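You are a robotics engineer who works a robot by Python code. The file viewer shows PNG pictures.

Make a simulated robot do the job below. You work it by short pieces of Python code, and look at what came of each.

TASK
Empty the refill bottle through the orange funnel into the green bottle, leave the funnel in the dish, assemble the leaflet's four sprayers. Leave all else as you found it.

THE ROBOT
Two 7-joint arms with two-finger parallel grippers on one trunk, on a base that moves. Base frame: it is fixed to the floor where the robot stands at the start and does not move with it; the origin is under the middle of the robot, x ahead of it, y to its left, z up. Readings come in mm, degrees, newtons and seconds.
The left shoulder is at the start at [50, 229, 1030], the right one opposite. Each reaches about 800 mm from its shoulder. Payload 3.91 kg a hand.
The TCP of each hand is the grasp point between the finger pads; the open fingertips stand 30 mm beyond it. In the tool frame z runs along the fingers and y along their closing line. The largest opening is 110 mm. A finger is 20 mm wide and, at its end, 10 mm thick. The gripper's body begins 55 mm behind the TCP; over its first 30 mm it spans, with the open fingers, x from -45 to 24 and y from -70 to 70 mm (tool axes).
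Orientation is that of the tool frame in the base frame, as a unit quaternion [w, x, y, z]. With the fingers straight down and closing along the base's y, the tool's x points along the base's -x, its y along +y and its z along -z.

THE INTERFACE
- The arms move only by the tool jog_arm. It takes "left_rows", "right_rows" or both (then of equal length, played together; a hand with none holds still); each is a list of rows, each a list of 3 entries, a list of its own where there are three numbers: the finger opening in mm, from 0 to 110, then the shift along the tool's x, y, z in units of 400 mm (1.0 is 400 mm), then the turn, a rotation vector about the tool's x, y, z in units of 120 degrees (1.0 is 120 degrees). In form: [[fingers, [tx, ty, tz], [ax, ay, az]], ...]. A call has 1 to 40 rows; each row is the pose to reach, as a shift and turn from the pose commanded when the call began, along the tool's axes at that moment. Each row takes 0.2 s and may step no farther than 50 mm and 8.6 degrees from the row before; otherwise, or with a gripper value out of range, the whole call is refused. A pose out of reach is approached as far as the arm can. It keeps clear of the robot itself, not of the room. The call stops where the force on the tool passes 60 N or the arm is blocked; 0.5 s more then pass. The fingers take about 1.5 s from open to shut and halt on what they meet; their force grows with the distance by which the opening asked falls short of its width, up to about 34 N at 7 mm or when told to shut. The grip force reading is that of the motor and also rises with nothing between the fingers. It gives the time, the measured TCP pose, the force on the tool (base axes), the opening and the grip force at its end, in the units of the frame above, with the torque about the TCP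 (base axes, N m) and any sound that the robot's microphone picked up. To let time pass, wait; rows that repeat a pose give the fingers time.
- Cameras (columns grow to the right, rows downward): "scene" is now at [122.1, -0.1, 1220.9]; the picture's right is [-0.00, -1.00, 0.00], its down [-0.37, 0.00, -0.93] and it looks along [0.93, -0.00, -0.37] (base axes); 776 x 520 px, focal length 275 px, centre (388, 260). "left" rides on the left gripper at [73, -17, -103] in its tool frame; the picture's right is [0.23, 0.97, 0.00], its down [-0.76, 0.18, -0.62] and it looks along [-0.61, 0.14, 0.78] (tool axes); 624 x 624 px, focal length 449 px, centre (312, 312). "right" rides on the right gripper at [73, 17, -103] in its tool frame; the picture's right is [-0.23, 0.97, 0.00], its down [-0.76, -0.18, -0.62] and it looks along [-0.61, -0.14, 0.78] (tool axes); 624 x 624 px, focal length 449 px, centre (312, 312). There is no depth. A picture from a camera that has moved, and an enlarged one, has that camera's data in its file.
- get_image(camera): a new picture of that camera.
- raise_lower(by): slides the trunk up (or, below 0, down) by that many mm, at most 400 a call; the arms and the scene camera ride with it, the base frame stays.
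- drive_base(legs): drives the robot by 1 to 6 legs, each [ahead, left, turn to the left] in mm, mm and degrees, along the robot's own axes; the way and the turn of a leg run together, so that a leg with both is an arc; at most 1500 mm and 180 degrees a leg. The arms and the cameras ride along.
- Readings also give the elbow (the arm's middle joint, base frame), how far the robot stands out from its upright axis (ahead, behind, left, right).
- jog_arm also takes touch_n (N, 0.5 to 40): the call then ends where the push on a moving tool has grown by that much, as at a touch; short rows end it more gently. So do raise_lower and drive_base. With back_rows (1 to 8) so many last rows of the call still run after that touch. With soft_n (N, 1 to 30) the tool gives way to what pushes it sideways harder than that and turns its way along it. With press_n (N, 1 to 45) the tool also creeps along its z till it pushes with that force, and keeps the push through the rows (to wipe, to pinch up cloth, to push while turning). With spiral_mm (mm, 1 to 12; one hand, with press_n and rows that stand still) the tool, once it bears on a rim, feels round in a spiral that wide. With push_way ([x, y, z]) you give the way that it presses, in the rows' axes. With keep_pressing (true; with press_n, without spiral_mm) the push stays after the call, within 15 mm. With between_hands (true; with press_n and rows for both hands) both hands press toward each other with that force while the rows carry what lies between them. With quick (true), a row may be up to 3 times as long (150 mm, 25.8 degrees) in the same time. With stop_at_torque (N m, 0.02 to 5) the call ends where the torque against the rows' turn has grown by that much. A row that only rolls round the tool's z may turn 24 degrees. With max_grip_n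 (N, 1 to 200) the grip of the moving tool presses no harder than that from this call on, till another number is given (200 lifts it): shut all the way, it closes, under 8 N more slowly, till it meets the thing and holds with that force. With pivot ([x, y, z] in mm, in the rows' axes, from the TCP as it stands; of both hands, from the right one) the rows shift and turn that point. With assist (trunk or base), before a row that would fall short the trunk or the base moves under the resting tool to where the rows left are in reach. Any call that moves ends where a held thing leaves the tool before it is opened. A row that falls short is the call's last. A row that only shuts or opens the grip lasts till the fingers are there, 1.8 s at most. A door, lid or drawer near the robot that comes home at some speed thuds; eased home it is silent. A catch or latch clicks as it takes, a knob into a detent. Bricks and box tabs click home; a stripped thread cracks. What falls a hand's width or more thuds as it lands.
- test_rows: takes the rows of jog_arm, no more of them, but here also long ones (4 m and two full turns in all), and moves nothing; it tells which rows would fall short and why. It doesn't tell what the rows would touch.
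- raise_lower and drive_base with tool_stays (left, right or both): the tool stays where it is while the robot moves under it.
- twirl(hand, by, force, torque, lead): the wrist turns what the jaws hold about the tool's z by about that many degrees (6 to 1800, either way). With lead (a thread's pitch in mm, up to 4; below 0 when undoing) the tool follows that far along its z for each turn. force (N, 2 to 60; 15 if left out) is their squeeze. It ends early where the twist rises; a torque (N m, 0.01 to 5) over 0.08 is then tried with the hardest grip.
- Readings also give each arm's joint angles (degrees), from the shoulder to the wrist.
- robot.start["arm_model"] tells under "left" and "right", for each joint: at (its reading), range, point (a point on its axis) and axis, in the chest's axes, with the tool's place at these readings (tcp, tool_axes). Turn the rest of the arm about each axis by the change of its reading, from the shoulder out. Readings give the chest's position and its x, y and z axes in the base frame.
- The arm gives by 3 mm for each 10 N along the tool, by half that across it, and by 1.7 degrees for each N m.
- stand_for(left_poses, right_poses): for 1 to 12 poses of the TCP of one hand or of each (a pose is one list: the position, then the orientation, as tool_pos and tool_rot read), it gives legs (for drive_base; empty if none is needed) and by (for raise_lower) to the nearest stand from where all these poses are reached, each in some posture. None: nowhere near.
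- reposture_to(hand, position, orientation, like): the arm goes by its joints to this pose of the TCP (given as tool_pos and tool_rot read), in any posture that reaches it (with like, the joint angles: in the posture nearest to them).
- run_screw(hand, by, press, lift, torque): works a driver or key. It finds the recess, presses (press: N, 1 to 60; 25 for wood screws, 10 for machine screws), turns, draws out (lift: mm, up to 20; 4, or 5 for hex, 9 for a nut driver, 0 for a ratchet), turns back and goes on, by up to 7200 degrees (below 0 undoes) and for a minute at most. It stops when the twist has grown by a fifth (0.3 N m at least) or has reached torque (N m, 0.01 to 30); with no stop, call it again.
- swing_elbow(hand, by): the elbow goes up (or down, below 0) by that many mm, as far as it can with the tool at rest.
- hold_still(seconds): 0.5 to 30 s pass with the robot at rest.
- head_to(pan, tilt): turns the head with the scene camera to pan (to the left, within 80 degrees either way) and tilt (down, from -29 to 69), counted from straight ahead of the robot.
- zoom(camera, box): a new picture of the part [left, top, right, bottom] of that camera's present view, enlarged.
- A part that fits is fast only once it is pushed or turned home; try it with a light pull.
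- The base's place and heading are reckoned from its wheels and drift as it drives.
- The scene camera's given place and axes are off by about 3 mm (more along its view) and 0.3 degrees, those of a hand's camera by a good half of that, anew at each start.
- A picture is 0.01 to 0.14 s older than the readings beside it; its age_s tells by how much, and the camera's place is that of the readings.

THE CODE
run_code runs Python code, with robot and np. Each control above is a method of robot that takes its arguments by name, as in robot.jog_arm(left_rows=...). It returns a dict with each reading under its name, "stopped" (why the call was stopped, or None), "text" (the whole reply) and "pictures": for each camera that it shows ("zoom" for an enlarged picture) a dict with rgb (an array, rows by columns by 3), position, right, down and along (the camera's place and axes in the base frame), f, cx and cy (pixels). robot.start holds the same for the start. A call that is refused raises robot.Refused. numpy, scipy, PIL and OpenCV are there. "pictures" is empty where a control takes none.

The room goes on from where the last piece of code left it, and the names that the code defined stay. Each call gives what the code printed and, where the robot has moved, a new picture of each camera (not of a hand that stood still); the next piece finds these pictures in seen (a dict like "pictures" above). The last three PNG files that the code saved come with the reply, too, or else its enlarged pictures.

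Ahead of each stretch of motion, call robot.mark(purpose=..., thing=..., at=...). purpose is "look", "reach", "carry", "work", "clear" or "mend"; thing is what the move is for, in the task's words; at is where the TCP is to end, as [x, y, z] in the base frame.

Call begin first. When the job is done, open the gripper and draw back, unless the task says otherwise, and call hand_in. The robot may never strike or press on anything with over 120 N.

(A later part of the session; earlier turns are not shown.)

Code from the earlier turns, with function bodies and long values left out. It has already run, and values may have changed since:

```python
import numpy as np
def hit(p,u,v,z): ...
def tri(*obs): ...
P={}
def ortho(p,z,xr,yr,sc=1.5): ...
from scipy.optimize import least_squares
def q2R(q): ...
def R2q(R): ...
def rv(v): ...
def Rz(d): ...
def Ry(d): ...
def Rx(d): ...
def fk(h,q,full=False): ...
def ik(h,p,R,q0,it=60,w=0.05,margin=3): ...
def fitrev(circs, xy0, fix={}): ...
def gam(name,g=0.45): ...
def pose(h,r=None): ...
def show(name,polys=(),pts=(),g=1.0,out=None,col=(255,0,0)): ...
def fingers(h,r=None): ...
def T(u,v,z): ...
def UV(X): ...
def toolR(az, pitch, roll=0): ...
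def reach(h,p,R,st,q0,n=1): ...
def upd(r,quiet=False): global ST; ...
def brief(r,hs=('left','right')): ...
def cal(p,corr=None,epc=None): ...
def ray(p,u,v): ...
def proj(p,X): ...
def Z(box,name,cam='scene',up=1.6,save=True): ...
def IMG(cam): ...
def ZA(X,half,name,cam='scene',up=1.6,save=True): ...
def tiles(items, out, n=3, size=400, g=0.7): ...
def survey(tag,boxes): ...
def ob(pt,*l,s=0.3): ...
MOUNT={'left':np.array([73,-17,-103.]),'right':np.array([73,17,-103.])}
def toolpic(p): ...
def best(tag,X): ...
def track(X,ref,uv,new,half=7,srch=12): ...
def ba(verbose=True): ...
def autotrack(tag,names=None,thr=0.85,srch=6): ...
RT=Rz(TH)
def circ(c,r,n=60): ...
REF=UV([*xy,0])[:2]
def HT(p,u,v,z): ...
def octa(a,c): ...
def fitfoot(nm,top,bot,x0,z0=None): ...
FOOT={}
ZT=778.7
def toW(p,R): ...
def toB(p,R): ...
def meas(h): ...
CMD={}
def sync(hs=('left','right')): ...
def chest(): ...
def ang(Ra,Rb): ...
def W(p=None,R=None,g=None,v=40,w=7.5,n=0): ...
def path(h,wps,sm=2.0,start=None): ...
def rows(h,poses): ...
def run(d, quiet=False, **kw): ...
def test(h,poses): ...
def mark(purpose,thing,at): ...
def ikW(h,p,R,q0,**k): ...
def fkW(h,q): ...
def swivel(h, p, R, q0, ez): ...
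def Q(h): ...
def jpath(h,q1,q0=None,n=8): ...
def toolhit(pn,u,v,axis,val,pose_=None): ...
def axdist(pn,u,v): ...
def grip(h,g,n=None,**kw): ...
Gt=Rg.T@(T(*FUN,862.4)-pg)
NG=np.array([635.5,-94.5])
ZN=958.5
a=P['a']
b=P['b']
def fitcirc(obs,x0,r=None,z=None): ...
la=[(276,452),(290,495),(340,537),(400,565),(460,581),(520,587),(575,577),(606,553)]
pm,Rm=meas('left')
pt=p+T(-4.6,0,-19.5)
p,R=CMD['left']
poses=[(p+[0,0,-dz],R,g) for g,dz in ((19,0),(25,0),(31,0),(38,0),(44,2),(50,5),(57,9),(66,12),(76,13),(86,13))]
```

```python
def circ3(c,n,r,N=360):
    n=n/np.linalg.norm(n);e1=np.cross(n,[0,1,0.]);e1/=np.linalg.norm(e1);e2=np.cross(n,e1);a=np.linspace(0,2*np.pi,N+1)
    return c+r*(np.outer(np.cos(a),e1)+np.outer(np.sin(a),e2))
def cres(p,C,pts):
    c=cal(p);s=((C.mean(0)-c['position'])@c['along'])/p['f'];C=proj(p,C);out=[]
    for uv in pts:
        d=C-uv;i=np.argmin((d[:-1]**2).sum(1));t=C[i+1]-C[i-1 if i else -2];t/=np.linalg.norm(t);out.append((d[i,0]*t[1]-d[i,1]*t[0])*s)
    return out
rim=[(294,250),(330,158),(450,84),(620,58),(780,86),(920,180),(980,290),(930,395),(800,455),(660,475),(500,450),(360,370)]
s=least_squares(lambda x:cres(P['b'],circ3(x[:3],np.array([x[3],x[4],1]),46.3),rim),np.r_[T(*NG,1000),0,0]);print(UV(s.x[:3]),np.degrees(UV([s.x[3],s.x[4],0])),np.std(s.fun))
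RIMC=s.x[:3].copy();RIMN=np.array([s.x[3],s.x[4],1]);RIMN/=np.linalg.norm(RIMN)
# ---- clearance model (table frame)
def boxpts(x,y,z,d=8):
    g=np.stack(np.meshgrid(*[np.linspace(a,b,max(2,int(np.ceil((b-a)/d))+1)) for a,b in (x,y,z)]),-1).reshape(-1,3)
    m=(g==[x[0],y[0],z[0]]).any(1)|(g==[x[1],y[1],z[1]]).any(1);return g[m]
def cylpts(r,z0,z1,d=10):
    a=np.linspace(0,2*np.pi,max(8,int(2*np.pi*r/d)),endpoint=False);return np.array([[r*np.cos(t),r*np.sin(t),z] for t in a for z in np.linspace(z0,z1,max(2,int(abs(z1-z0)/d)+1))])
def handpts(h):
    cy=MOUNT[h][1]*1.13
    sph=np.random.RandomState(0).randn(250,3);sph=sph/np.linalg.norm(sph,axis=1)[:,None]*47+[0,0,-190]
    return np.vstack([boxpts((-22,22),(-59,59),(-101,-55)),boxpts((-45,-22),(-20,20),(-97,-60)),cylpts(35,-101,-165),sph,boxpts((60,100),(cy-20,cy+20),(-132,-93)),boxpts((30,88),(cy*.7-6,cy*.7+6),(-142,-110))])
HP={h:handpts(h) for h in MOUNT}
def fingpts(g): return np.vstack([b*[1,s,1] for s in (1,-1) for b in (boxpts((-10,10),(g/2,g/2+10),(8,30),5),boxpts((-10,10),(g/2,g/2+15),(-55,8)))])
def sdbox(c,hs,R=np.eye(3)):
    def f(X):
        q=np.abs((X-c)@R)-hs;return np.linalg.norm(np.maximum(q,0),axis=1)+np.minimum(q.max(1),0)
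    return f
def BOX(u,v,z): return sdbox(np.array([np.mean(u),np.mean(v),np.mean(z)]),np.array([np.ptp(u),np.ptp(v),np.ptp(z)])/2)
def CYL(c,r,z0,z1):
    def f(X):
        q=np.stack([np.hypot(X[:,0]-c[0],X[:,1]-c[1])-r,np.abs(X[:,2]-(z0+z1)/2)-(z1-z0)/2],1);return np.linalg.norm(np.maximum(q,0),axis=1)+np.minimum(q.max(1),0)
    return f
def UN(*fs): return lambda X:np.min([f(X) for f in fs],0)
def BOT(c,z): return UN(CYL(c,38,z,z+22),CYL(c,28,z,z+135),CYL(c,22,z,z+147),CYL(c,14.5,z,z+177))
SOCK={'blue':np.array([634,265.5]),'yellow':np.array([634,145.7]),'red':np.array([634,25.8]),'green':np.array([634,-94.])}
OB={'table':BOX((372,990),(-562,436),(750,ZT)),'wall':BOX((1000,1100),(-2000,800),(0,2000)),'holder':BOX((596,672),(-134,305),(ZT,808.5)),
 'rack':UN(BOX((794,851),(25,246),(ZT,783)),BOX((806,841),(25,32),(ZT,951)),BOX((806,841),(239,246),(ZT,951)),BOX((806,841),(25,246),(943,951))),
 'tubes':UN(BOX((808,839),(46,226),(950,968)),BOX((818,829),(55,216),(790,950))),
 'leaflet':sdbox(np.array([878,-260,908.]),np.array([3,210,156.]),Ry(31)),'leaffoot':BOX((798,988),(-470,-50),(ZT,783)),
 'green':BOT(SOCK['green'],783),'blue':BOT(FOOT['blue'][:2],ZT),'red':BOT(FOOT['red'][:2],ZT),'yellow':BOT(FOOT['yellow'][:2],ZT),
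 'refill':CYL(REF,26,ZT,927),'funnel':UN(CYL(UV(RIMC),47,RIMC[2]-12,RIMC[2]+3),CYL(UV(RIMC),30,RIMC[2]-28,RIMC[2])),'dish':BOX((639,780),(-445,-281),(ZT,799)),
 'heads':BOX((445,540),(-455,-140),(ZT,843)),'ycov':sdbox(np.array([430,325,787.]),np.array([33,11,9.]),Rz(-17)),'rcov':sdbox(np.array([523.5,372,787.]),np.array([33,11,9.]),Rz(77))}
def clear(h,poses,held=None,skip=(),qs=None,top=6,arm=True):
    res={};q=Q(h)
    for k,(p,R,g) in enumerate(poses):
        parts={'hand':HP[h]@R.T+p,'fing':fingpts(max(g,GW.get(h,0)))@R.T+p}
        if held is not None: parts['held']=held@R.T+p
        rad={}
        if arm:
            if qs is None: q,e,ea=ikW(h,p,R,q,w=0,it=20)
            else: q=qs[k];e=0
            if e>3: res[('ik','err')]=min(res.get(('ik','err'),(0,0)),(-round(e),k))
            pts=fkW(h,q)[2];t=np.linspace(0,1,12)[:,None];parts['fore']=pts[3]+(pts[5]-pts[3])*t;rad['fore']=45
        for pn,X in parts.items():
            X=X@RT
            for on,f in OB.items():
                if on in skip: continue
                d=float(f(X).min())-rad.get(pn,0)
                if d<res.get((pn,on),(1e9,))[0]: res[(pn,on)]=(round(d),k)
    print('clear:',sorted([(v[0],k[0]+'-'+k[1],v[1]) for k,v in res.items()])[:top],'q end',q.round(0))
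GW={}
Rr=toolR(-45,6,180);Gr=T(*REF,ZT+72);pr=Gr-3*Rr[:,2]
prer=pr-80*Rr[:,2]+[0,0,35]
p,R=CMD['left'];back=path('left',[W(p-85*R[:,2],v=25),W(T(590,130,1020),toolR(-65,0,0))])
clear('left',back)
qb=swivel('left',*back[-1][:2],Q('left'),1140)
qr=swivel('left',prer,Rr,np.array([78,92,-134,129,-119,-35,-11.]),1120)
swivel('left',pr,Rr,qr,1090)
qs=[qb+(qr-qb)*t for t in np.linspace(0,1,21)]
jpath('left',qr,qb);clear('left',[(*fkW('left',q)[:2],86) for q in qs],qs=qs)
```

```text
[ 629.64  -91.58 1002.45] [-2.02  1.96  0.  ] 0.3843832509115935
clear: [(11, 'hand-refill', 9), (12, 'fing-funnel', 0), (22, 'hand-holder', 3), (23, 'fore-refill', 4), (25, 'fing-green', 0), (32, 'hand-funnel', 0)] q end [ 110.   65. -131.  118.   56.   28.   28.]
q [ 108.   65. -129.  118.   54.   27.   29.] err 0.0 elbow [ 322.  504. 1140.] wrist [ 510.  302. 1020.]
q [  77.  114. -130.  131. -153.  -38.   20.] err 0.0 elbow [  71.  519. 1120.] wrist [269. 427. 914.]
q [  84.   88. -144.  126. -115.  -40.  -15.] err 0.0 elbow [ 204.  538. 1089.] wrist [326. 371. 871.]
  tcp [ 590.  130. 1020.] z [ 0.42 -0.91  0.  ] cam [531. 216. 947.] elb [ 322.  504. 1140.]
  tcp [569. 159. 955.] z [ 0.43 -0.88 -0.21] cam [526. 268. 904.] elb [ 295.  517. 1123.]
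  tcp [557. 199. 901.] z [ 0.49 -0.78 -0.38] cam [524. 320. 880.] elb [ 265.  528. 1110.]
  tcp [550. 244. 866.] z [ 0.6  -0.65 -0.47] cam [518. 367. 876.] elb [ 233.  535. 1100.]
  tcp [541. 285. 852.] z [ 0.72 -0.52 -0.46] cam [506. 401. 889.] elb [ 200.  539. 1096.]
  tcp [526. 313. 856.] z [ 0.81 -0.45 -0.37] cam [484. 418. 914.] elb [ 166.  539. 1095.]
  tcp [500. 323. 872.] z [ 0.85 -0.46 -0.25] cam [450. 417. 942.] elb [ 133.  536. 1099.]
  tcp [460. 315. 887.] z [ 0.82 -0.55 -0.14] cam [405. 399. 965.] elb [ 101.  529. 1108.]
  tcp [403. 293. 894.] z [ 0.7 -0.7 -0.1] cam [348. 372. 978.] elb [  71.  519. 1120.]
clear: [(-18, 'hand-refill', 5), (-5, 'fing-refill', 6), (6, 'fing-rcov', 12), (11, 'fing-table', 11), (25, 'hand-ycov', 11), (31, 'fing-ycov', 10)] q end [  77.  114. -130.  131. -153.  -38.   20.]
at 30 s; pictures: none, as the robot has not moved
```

```python
Rr=toolR(-20,6,180);Gr=T(*REF,ZT+72);pr=Gr-3*Rr[:,2]
prer=pr-42*Rr[:,2]+[0,0,75]
p,R=CMD['left']
poses=path('left',[W(p-80*R[:,2]+[0,0,12],v=25),W(T(575,110,1065),toolR(-64,0,-25)),W(T(480,215,1050),toolR(-36,4,-115)),W(prer,Rr,90)],sm=3);print(len(poses))
clear('left',poses);test('left',poses)
def simq(h,poses,q=None,every=4,w=0.0):
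    q=Q(h) if q is None else q
    for k,(p,R,g) in enumerate(poses):
        q,e,ea=ikW(h,p,R,q,w=w,it=22)
        if k%every==0 or k==len(poses)-1: print(k,UV(p).round(0),q.round(0),'elb',UV(fkW(h,q)[2][3]).round(0),'e %.0f %.0f'%(e,ea))
    return q
q=simq('left',poses)
p2=path('left',[W(pr-10*Rr[:,2]+[0,0,15],v=20),W(pr,v=10)],start=poses[-1][:2]);q=simq('left',p2,q)
AZP=-55
def pourpose(th,az=AZP):
    R0=toolR(az,6,180);hax=RT@np.array([np.cos(np.radians(az)),np.sin(np.radians(az)),0]);d=np.cross(hax,[0,0,1.])
    R=rv(hax*np.radians(th))@R0
    Lt=R0.T@(3*R0[:,2]+np.array([0,0,76.])+16.5*d)
    off=np.interp(th,[40,55,70,80,90,105,120,140],[-45,-28,-19,-17,-15,-12,-9,-6]);hh=np.interp(th,[40,55,70,80,90,105,120,140],[75,52,34,26,20,14,10,10])
    return RIMC+off*d+[0,0,hh]-R@Lt,R
p3=path('left',[W(pr+[0,0,90],v=25),W(T(560,170,1060),toolR(-35,6,180+22)),W(*pourpose(55))],start=(pr,Rr),sm=3);q=simq('left',p3,q)
p4=[(*pourpose(t),0) for t in range(55,141,5)];q=simq('left',p4,q)
```

```text
32
clear: [(-127, 'ik-err', 23), (12, 'fing-funnel', 0), (20, 'fing-refill', 29), (25, 'fing-green', 0), (30, 'fore-refill', 4), (30, 'hand-funnel', 0)] q end [ 110.  144. -144.  141.  161.    0.   56.]
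test: left hand would fall short: row 17, 18, 19, 20, 21, 22, 23, 24, 25, 26, 27, 28, 29, 30, 31, 32 (row 17: joint 4 at its end (1 is at the shoulder); short by 4.0 mm and 2.0 degrees; the last pose is in reach with the trunk moved by 50.0 mm; with assist the robot looks for a place from which the rows are in reach)
0 [628. -77. 963.] [  86.   24. -117.   88.   65.   41.   19.] elb [ 470.  338. 1076.] e 0 0
4 [610.   7. 976.] [  91.   39. -122.  100.   63.   42.   23.] elb [ 434.  409. 1101.] e 0 0
8 [ 573.  107. 1058.] [ 113.   65. -128.  125.   70.   22.   45.] elb [ 318.  504. 1152.] e 0 0
12 [ 543.  146. 1060.] [ 112.   79. -128.  136.   88.   18.   49.] elb [ 255.  530. 1124.] e 0 0
16 [ 513.  179. 1055.] [ 112.   93. -129.  141.  116.   14.   45.] elb [ 185.  539. 1095.] e 34 4
20 [ 483.  211. 1048.] [  99.  110. -114.  141.  153.    8.   35.] elb [  96.  527. 1086.] e 105 12
24 [ 456.  229. 1002.] [ 109.  127. -138.  141.  153.    5.   43.] elb [  19.  484. 1035.] e 127 15
28 [429. 244. 950.] [ 110.  142. -144.  141.  159.    1.   51.] elb [ -38.  427. 1010.] e 120 15
31 [419. 250. 930.] [ 110.  144. -144.  141.  161.    0.   56.] elb [ -43.  421. 1009.] e 113 14
0 [421. 249. 926.] [ 111.  144. -144.  141.  160.    1.   56.] elb [ -41.  421. 1005.] e 113 15
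4 [449. 239. 868.] [ 122.  144. -144.  141.  152.    3.   55.] elb [-16. 421. 963.] e 158 26
7 [459. 236. 851.] [ 125.  144. -144.  141.  145.    4.   59.] elb [ -9. 421. 954.] e 183 30
0 [459. 236. 855.] [ 125.  144. -144.  141.  143.    4.   62.] elb [-11. 421. 956.] e 179 29
4 [464. 232. 935.] [ 104.  107. -144.  141.  119.   36.  111.] elb [ 109.  529. 1072.] e 96 14
8 [ 542.  180. 1036.] [ 108.   84. -124.  141.  161.   31.   83.] elb [ 229.  536. 1111.] e 47 6
12 [ 631.   73. 1043.] [ 109.   51. -122.  125.  152.   33.   86.] elb [ 382.  459. 1164.] e 0 0
16 [ 705.  -27. 1026.] [ 101.   30. -117.  100.  140.   26.   86.] elb [ 456.  366. 1151.] e 0 0
17 [ 709.  -32. 1025.] [ 100.   28. -117.   98.  139.   25.   87.] elb [ 459.  360. 1149.] e 0 0
0 [ 709.  -32. 1025.] [ 100.   28. -117.   98.  139.   25.   87.] elb [ 459.  360. 1149.] e 0 0
4 [ 706.  -34. 1029.] [ 105.   26. -124.   99.  137.   32.   74.] elb [ 460.  347. 1172.] e 0 0
8 [ 700.  -39. 1043.] [ 111.   22. -130.  101.  137.   38.   60.] elb [ 459.  332. 1200.] e 0 0
12 [ 687.  -48. 1061.] [ 117.   18. -135.  104.  138.   44.   45.] elb [ 453.  312. 1231.] e 0 0
16 [ 668.  -61. 1078.] [ 123.   13. -139.  107.  141.   50.   29.] elb [ 444.  287. 1261.] e 0 0
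17 [ 662.  -65. 1081.] [ 125.   12. -140.  107.  141.   51.   26.] elb [ 441.  280. 1269.] e 0 0
at 30 s; pictures: scene
```

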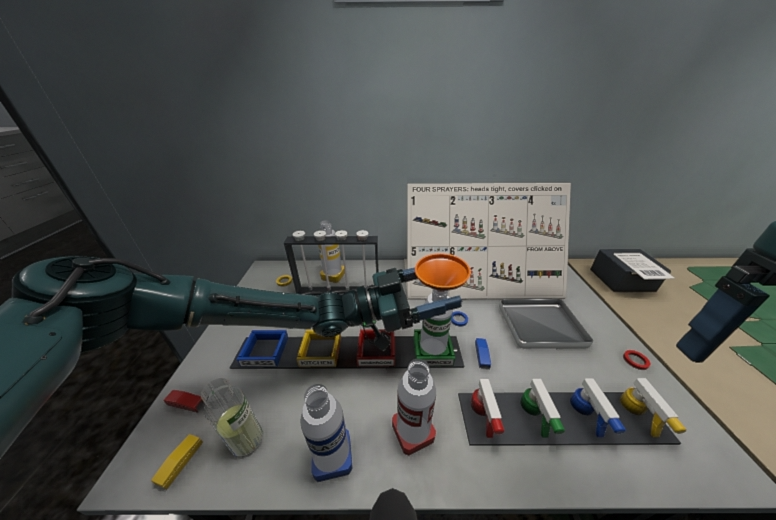

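```python
BR=8;GH=75
Rr=toolR(-58,BR,180);Gr=T(*REF,ZT+GH);pr=Gr-3*Rr[:,2]
prer=pr-70*Rr[:,2]+[0,0,45]
p,R=CMD['left']
poses=path('left',[W(p-80*R[:,2]+[0,0,18],v=25),W(T(590,120,1045),toolR(-72,-2,35)),W(T(520,265,1010),toolR(-64,4,125)),W(T(440,305,955),toolR(-60,7,170)),W(prer,Rr,90)],sm=3);print(len(poses))
clear('left',poses)
q=simq('left',poses,w=0.01)
p2=path('left',[W(pr-30*Rr[:,2]+[0,0,5],v=20),W(pr,v=14)],start=poses[-1][:2]);q=simq('left',p2,q,w=0.01)
AZP=-78
def pourpose(th,az=AZP):
    R0=toolR(az,BR,180);hax=-RT@np.array([np.cos(np.radians(az)),np.sin(np.radians(az)),0]);d=np.cross(hax,[0,0,1.])
    R=rv(hax*np.radians(th))@R0
    Lt=R0.T@(3*R0[:,2]+np.array([0,0,148.-GH])+16.5*d)
    off=np.interp(th,[40,55,70,80,90,105,120,140],[-45,-30,-20,-17,-15,-12,-9,-6]);hh=np.interp(th,[40,55,70,80,90,105,120,140],[90,60,36,26,20,15,11,11])
    return RIMC+off*d+[0,0,hh]-R@Lt,R
p3=path('left',[W(pr+T(0,0,100),v=25),W(T(530,190,1060),toolR(-66,BR,180-5)),W(T(555,40,1075),toolR(-74,BR,180-22)),W(*pourpose(55))],start=(pr,Rr),sm=3);q=simq('left',p3,q,w=0.01)
p4=[(*pourpose(t),0) for t in range(55,141,5)];q=simq('left',p4,q,w=0.01)
heldR=(np.vstack([cylpts(25,0,118,6),cylpts(21,124,125,6),cylpts(16.7,130,148,6)])+Gr-[0,0,GH]-pr)@Rr
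GW['left']=50
clear('left',p2,skip=('refill',),arm=False);clear('left',p3[3:]+p4,held=heldR,skip=('refill',),arm=False)
GW['left']=0
test('left',poses+p2+p3+p4)
```

```text
31
clear: [(11, 'fing-funnel', 2), (25, 'fing-green', 0), (27, 'fing-refill', 27), (30, 'hand-funnel', 0), (33, 'hand-holder', 0), (35, 'fore-refill', 3)] q end [ 120.  128. -142.  125.  -32.   49.  -98.]
0 [628. -77. 963.] [  85.   24. -116.   88.   64.   41.   20.] elb [ 469.  340. 1074.] e 0 0
4 [613.   3. 975.] [  88.   39. -117.   98.   56.   41.   21.] elb [ 433.  409. 1089.] e 0 0
8 [ 594.   99. 1031.] [  99.   60. -118.  112.   41.   32.   13.] elb [ 350.  489. 1125.] e 0 0
12 [ 572.  158. 1036.] [ 101.   74. -116.  117.   21.   31.    2.] elb [ 286.  521. 1119.] e 0 0
16 [ 549.  205. 1024.] [  97.   84. -112.  119.    8.   34.  -17.] elb [ 231.  535. 1106.] e 0 0
20 [ 526.  252. 1013.] [  92.   94. -108.  120.    3.   38.  -44.] elb [ 178.  539. 1101.] e 0 0
24 [481. 284. 983.] [  89.  104. -111.  123.   -0.   42.  -78.] elb [ 122.  534. 1101.] e 0 0
28 [432. 300. 930.] [  91.  113. -124.  125.   -3.   44. -115.] elb [  75.  521. 1094.] e 0 0
30 [423. 296. 909.] [  93.  113. -130.  125.   -3.   43. -125.] elb [  73.  520. 1089.] e 0 0
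0 [425. 294. 905.] [  93.  112. -131.  125.   -2.   42. -127.] elb [  78.  521. 1089.] e 0 0
4 [447. 257. 862.] [  95.   96. -144.  121.   23.   37. -153.] elb [ 160.  538. 1090.] e 0 0
7 [460. 237. 854.] [  88.   89. -140.  121.   36.   36. -165.] elb [ 199.  539. 1091.] e 0 0
0 [460. 237. 859.] [  87.   90. -138.  122.   34.   35. -163.] elb [ 194.  539. 1092.] e 0 0
4 [463. 235. 941.] [  84.  102. -118.  132.   11.   28. -131.] elb [ 136.  536. 1103.] e 0 0
8 [ 524.  181. 1049.] [ 80.  88. -87. 130. -14.  24. -78.] elb [ 212.  538. 1103.] e 0 0
12 [ 551.   39. 1070.] [ 92.  59. -95. 124. -30.  10. -38.] elb [ 357.  484. 1113.] e 0 0
16 [ 536.  -87. 1040.] [ 86.  36. -94. 115. -20.   3. -26.] elb [ 444.  392. 1086.] e 0 0
18 [ 532. -109. 1034.] [ 83.  31. -93. 113. -19.   2. -24.] elb [ 454.  373. 1074.] e 0 0
0 [ 532. -109. 1034.] [ 83.  31. -93. 113. -19.   2. -24.] elb [ 454.  373. 1074.] e 0 0
4 [ 538. -108. 1031.] [ 78.  31. -90. 111. -10.   6. -16.] elb [ 450.  373. 1053.] e 0 0
8 [ 546. -106. 1044.] [ 78.  31. -88. 109.  -1.   8.  -5.] elb [ 450.  372. 1049.] e 0 0
12 [ 562. -103. 1060.] [ 78.  31. -87. 107.   9.  10.   6.] elb [ 451.  371. 1053.] e 0 0
16 [ 584.  -98. 1076.] [ 80.  31. -87. 103.  18.  13.  18.] elb [ 453.  370. 1061.] e 0 0
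17 [ 590.  -97. 1080.] [ 81.  31. -87. 102.  21.  13.  21.] elb [ 454.  369. 1063.] e 0 0
clear: [(23, 'hand-ycov', 7), (39, 'hand-table', 7), (56, 'fing-ycov', 7), (57, 'hand-rcov', 7), (61, 'fing-table', 7), (66, 'fing-blue', 7)] q end [  86.   24. -117.   88.   65.   41.   19.]
clear: [(2, 'fing-funnel', 13), (8, 'held-funnel', 33), (21, 'hand-funnel', 15), (30, 'held-red', 12), (38, 'hand-red', 22), (53, 'held-green', 29)] q end [  86.   24. -117.   88.   65.   41.   19.]
test: every row is in reach
at 30 s; pictures: scene
```

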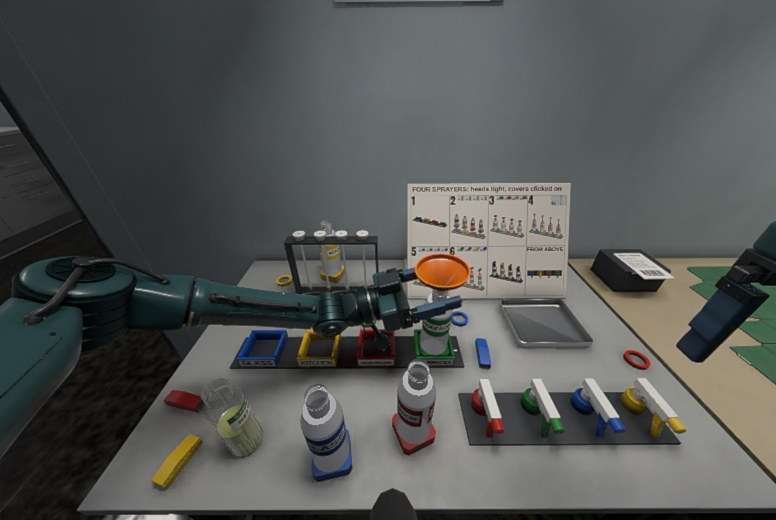

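```python
mark('reach','refill bottle',prer)
run({'left':poses})
ZA(T(*REF,860),90,'a','left');ZA(T(*REF,860),90,'b')
for n in 'ab': show(n,[circ(T(*REF,926.6),16.5),circ(T(*REF,ZT+1),24)])
```

```text
left world [424.2 296.8 908.3] err [ 1.1  0.7 -0.5] ang 0.4
t 36.5 stopped None ["left joints allow a turn about the tool's z of: [90.0, -330.0]"] chest [128.7, 13.6, 1107.4]
  left uvz [423.8 297.  909. ] F [ 0.4 -0.4  0.3] M [ 0.    0.01 -0.01] gap 90.1 grip 0.0 q [111, 121, -140, 124, -21, 46, -108] elb [  45.  499. 1039.]
at 37 s; pictures: scene, left, a.png, b.png
```

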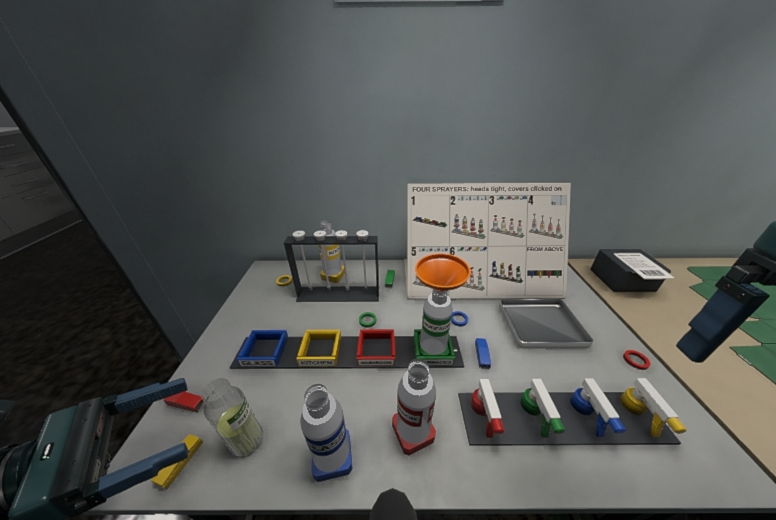

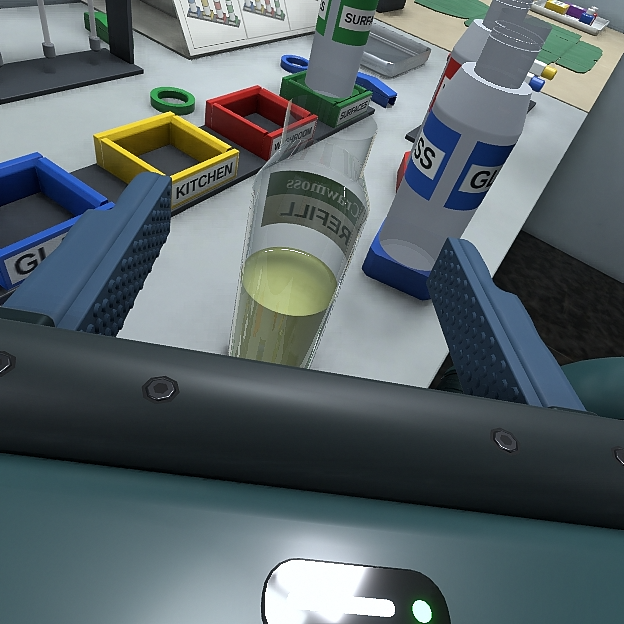

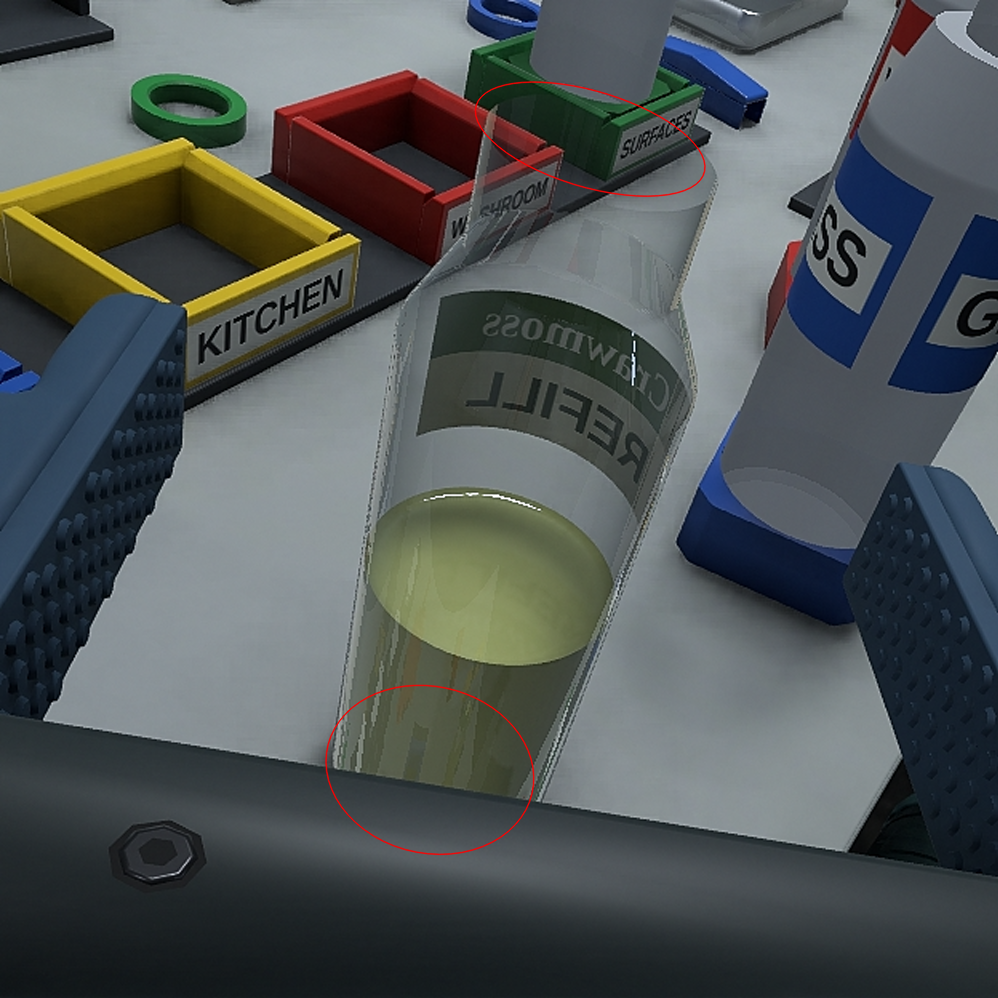

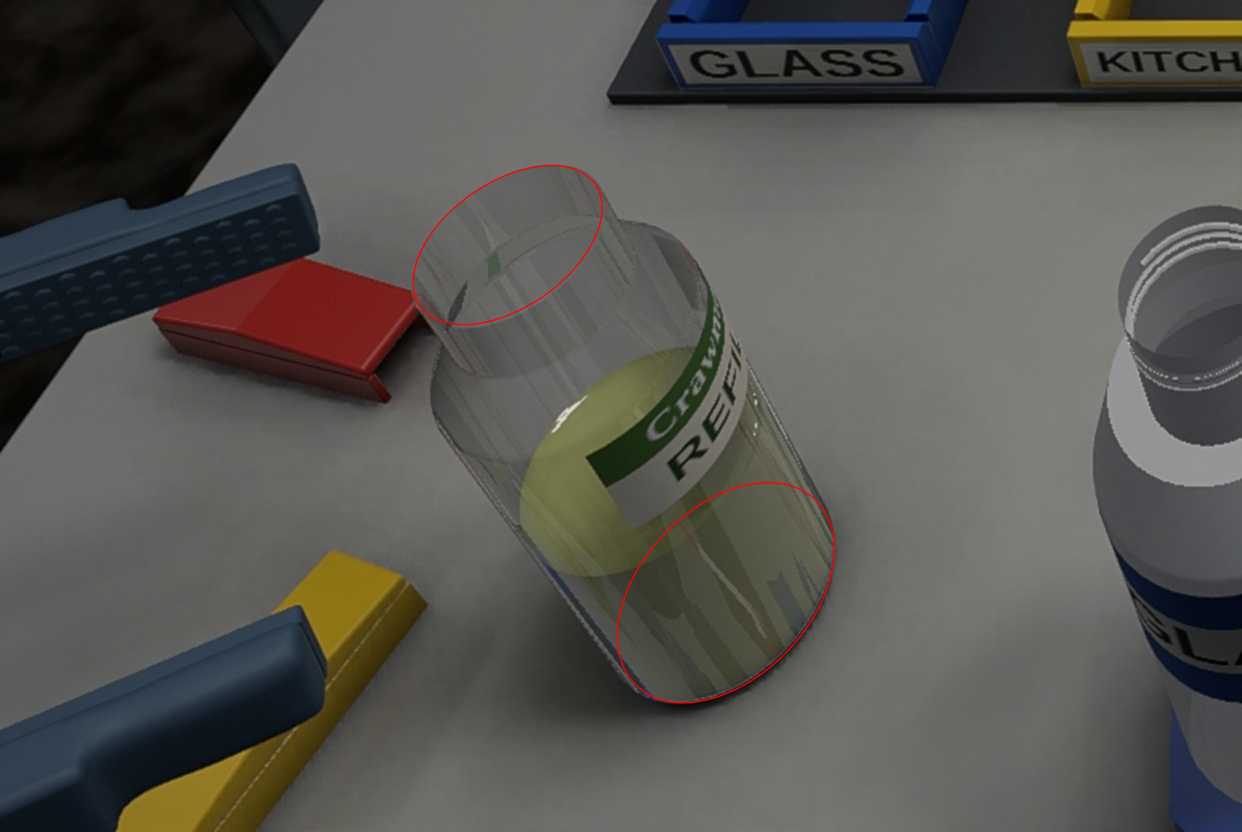

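```python
pr=Gr-3*Rr[:,2]+T(-2.3,-0.7,0)
p2=path('left',[W(pr-30*Rr[:,2]+[0,0,6],v=20),W(pr,g=70,v=14)]);test('left',p2)
mark('reach','refill bottle',pr)
run({'left':p2})
r=grip('left',0,30)
ZA(T(*REF,870),70,'a','left');ZA(T(*REF,860),90,'b')
for n in 'ab': show(n,[circ(T(*REF,926.6),16.5),circ(T(*REF,ZT+1),24)])
```

```text
test: every row is in reach
left world [457.3 236.9 852.5] err [-0.2  0.2 -1.6] ang 0.3
t 38.9 stopped None ["left joints allow a turn about the tool's z of: [0.0, -330.0]"] chest [129.9, 12.6, 1109.3]
  left uvz [457.3 237.5 852.7] F [ 0.9 -1.5 -0.1] M [ 0.02 -0.   -0.01] gap 69.8 grip 0.0 q [94, 88, -148, 121, 37, 37, -166] elb [ 198.  536. 1092.]
left world [457.6 236.4 853.5] err [ 0.2 -0.3 -0.1] ang 0.3
t 40.1 stopped None ["left joints allow a turn about the tool's z of: [0.0, -330.0]"] chest [130.0, 12.5, 1109.3]
  left uvz [457.4 237.3 852.9] F [ 0.2 -0.2  0.7] M [-0.04  0.02  0.01] gap 49.1 grip 30.1 q [95, 88, -148, 121, 36, 36, -166] elb [ 200.  535. 1094.]
at 40 s; pictures: scene, left, a.png, b.png
```

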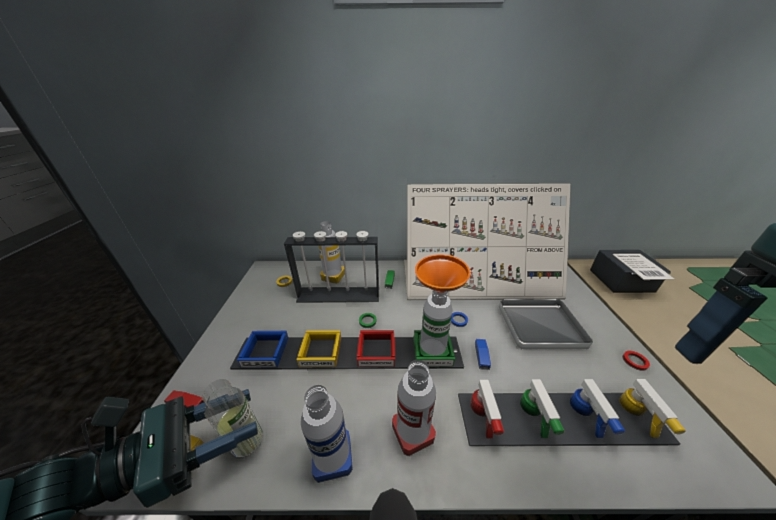

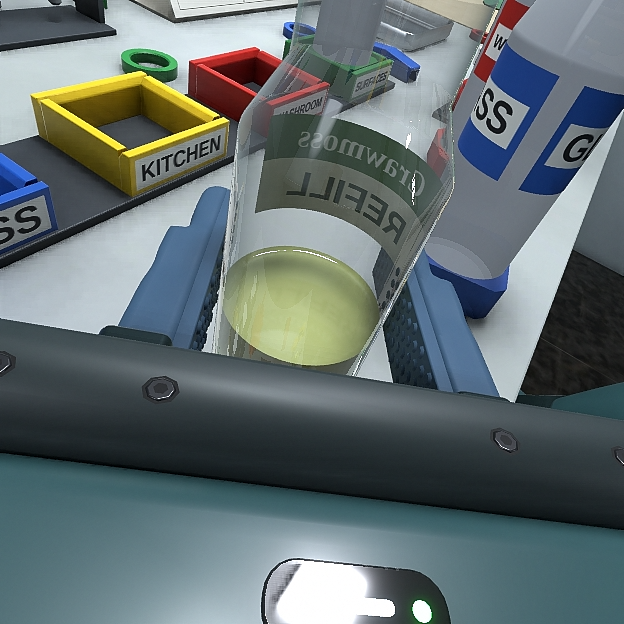

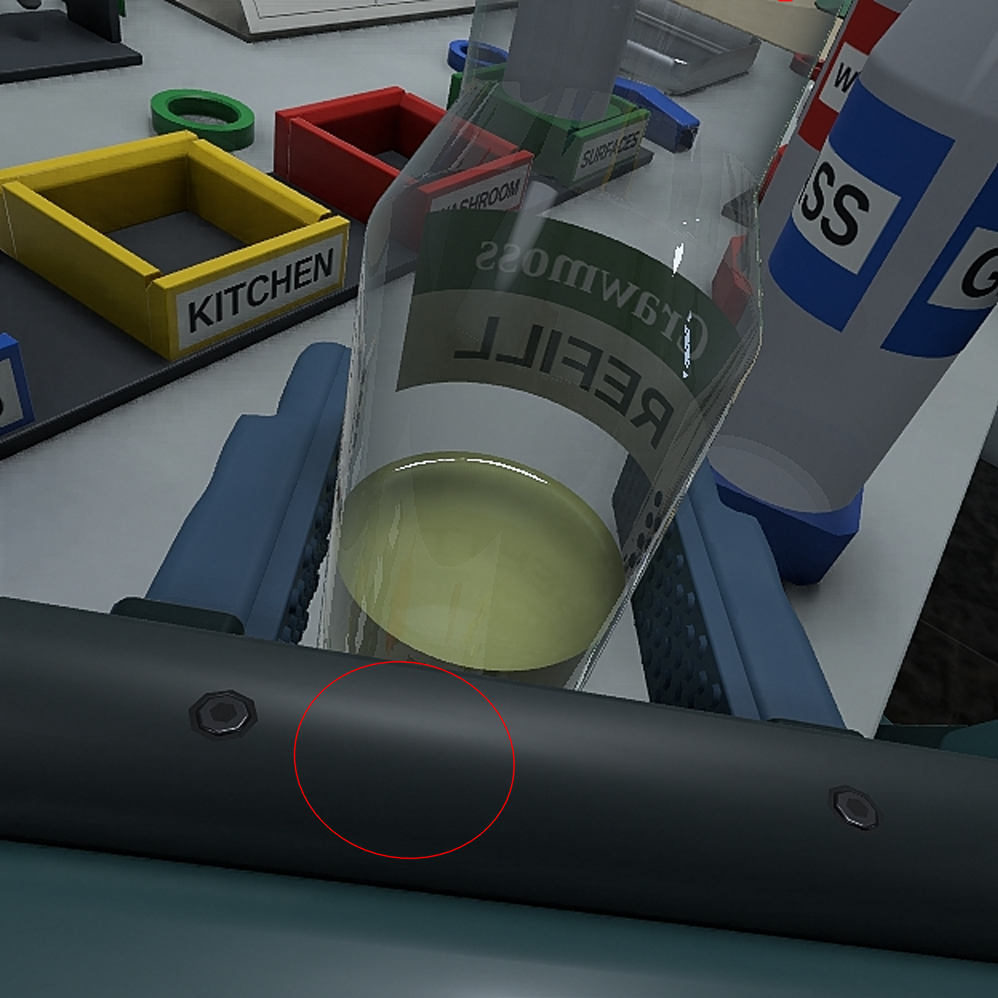

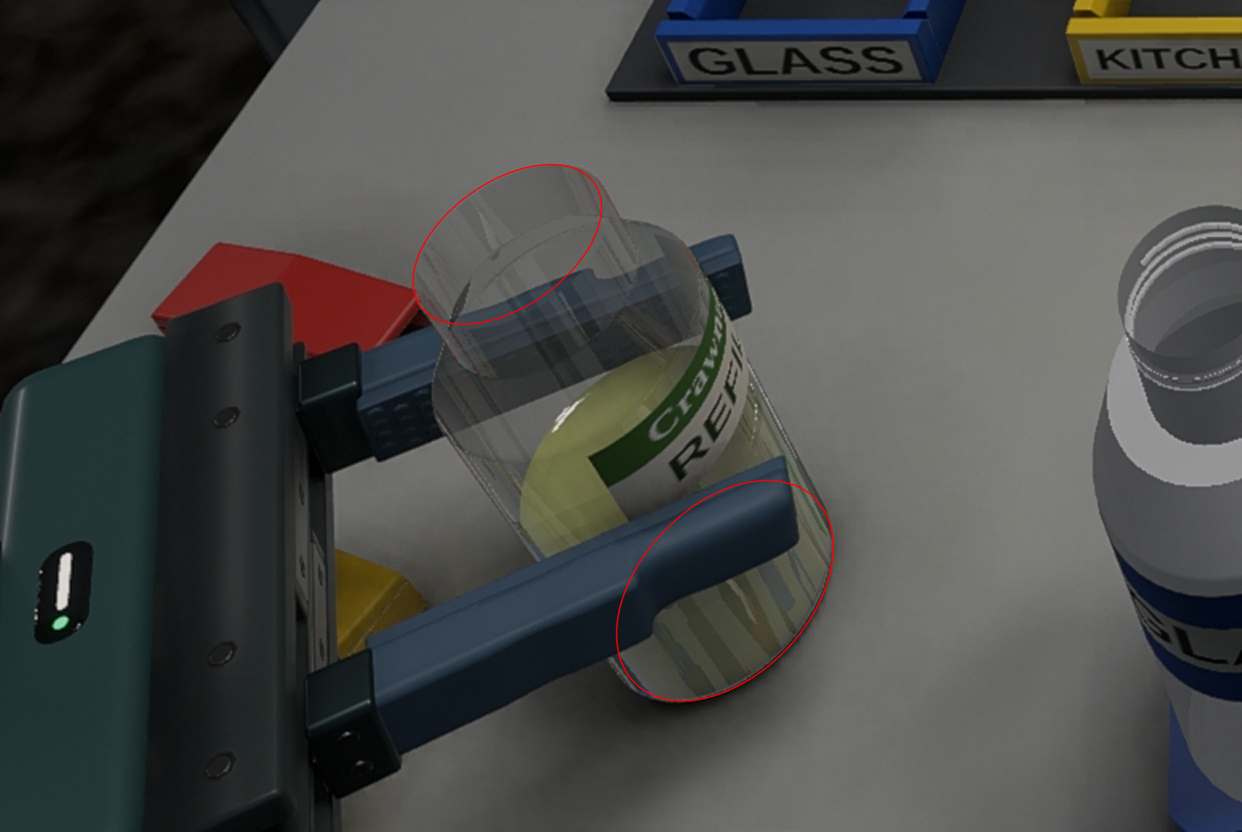

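```python
prg,Rrg=CMD['left']
RIM0=RIMC.copy();RIMC=RIM0+T(-3,0,1.5)
GW['left']=50
p3=path('left',[W(prg+T(0,0,110),v=25),W(T(520,190,1068),toolR(-66,BR,180-5),v=32),W(T(520,30,1078),toolR(-74,BR,180-22),v=32,w=6),W(pourpose(48)[0]+T(-3,8,0),pourpose(48)[1],v=28,w=5),W(*pourpose(64),w=4)],sm=3);print(len(p3))
clear('left',p3[2:],held=heldR,skip=('refill',));clear('left',[(*pourpose(t),0) for t in range(64,141,4)],held=heldR,skip=('refill',),arm=False);test('left',p3)
```

```text
26
clear: [(22, 'held-funnel', 23), (25, 'hand-funnel', 23), (26, 'fing-funnel', 23), (28, 'held-red', 16), (37, 'held-table', 0), (44, 'hand-red', 21)] q end [ 81.  32. -92. 113. -11.   4. -25.]
clear: [(9, 'held-funnel', 14), (25, 'hand-funnel', 0), (26, 'fing-funnel', 0), (37, 'hand-red', 6), (55, 'held-green', 19), (58, 'fing-red', 4)] q end [  95.   88. -148.  121.   36.   36. -166.]
test: every row is in reach
at 40 s; pictures: scene
```

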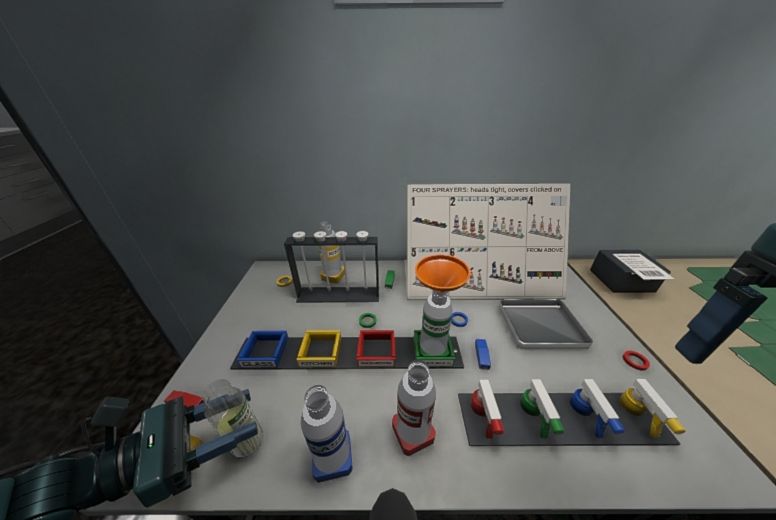

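```python
mark('carry','refill bottle',p3[-1][0])
run({'left':p3})
ZA(RIM0+[0,0,15],90,'a','left');ZA(RIM0+T(-30,0,15),80,'b')
def lipcirc():
    pm,Rm=meas('left');R0=toolR(AZP,BR,180);c=R0.T@(3*R0[:,2]+np.array([0,0,148.-GH]));return circ3(pm+Rm@c,Rm@R0.T@[0,0,1],16.5)
for n in 'ab': show(n,[circ3(RIM0,RIMN,46.3),lipcirc()])
```

```text
left world [ 531.8 -108.6 1032.1] err [ 0.1  0.2 -0.4] ang 0.3
t 45.7 stopped None ["left joints allow a turn about the tool's z of: [210.0, -280.0]"] chest [129.0, 13.8, 1112.5]
  left uvz [ 532.5 -108.8 1032.9] F [-0.2 -1.7 -1.3] M [ 0.01 -0.01 -0.01] gap 49.1 grip 29.9 q [79, 32, -91, 112, -18, 4, -19] elb [ 447.  375. 1062.]
at 46 s; pictures: scene, left, a.png, b.png
```

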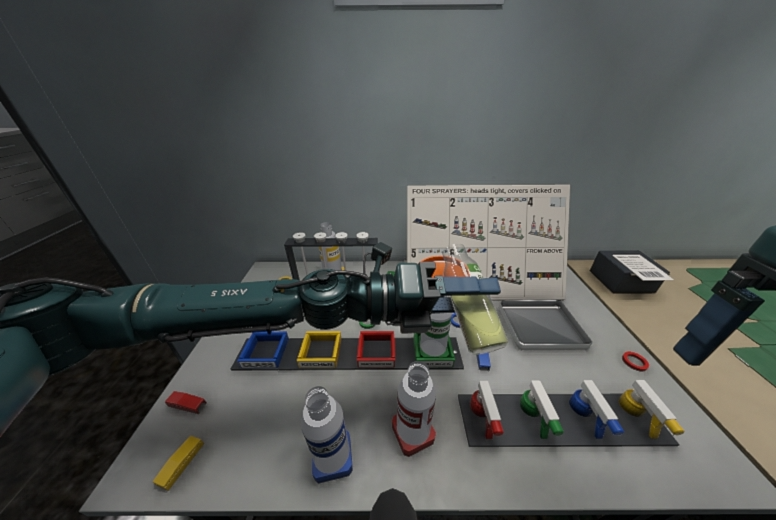

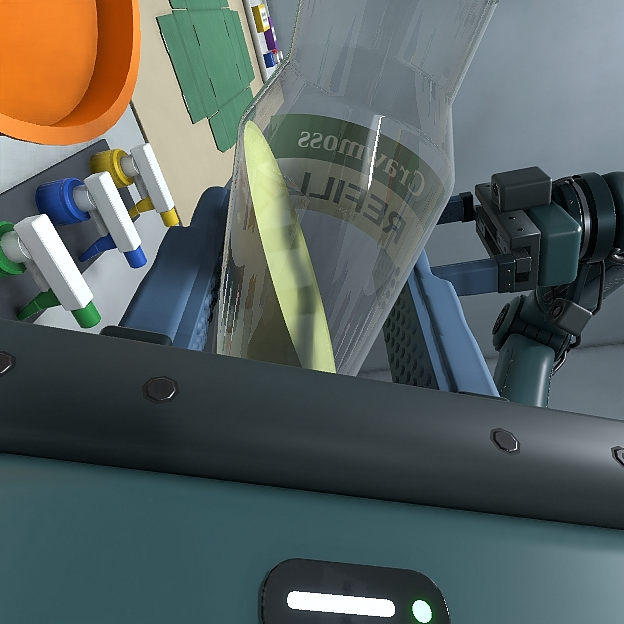

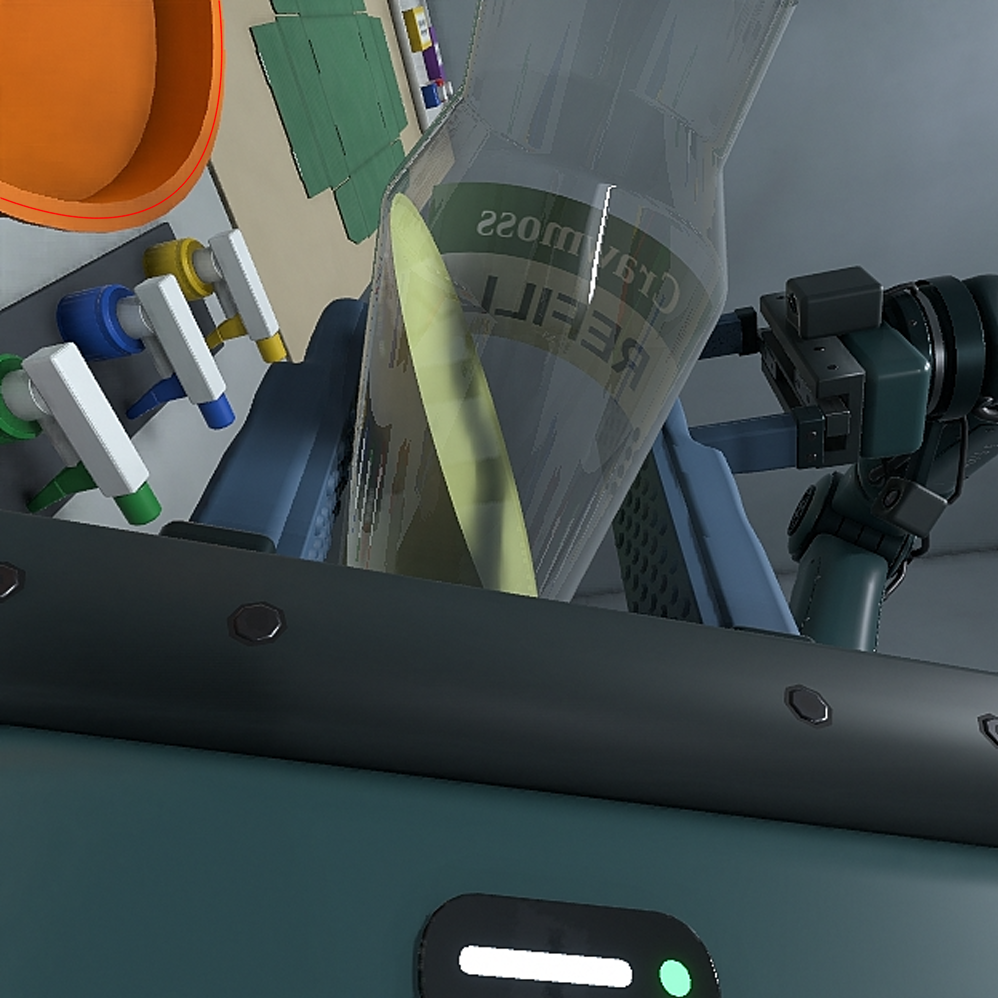

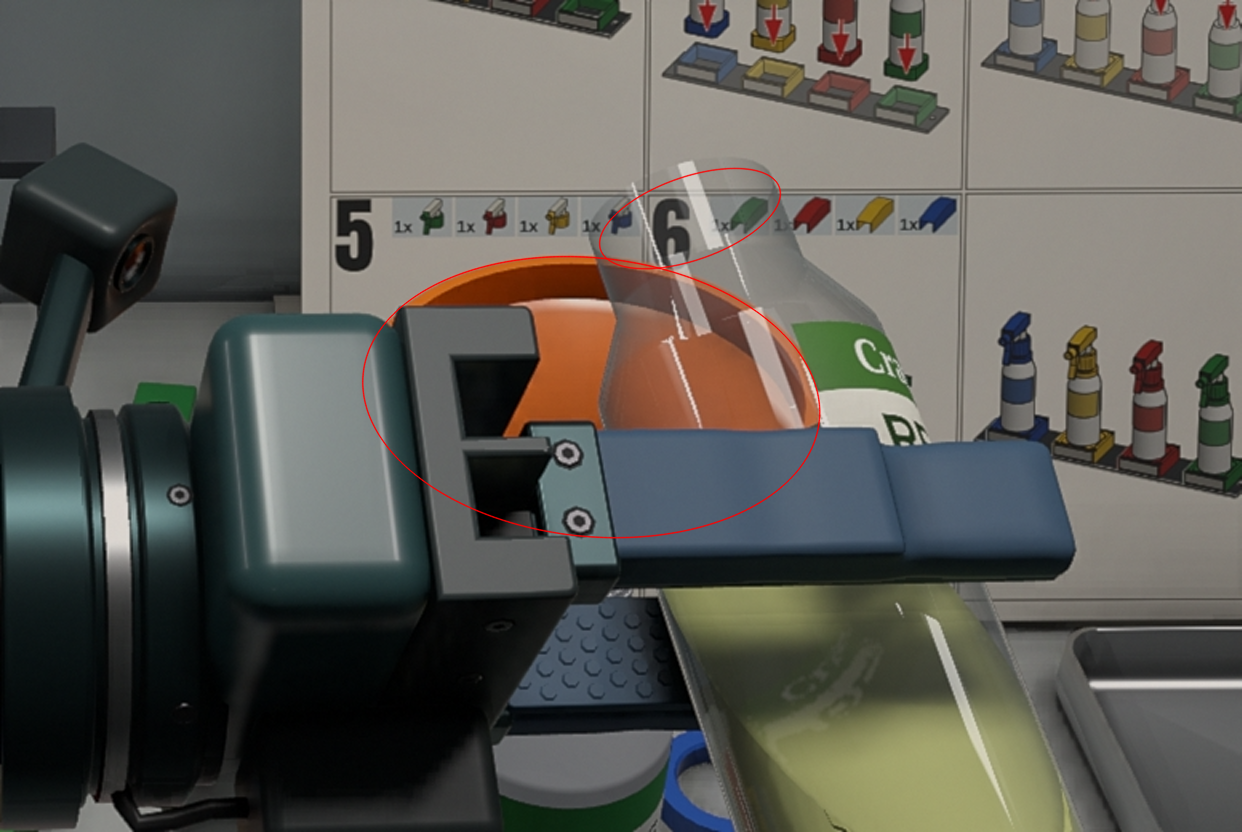

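```python
ths=[65,67,69,71,73,74.5,75.5]+list(np.arange(76,85.01,0.4))
p4=[(*pourpose(t),0) for t in ths]
mark('work','refill bottle',p4[-1][0])
run({'left':p4})
ZA(RIM0+T(0,0,-20),100,'a','left');ZA(RIM0+T(-10,0,-60),130,'b');ZA(T(634,-94,830),90,'c','right')
```

```text
left world [ 538.5 -107.2 1035.8] err [ 0.4  0.2 -1.1] ang 0.3
t 52.4 stopped None ["left joints allow a turn about the tool's z of: [220.0, -250.0]"] chest [129.0, 13.8, 1112.5]
  left uvz [ 539.3 -106.8 1036. ] F [ 0.9  0.8 -1.1] M [ 0.01 -0.    0.  ] gap 49.0 grip 29.9 q [76, 32, -88, 110, -9, 7, -9] elb [ 447.  374. 1051.]
at 54 s; pictures: scene, left, a.png, b.png, c.png
```

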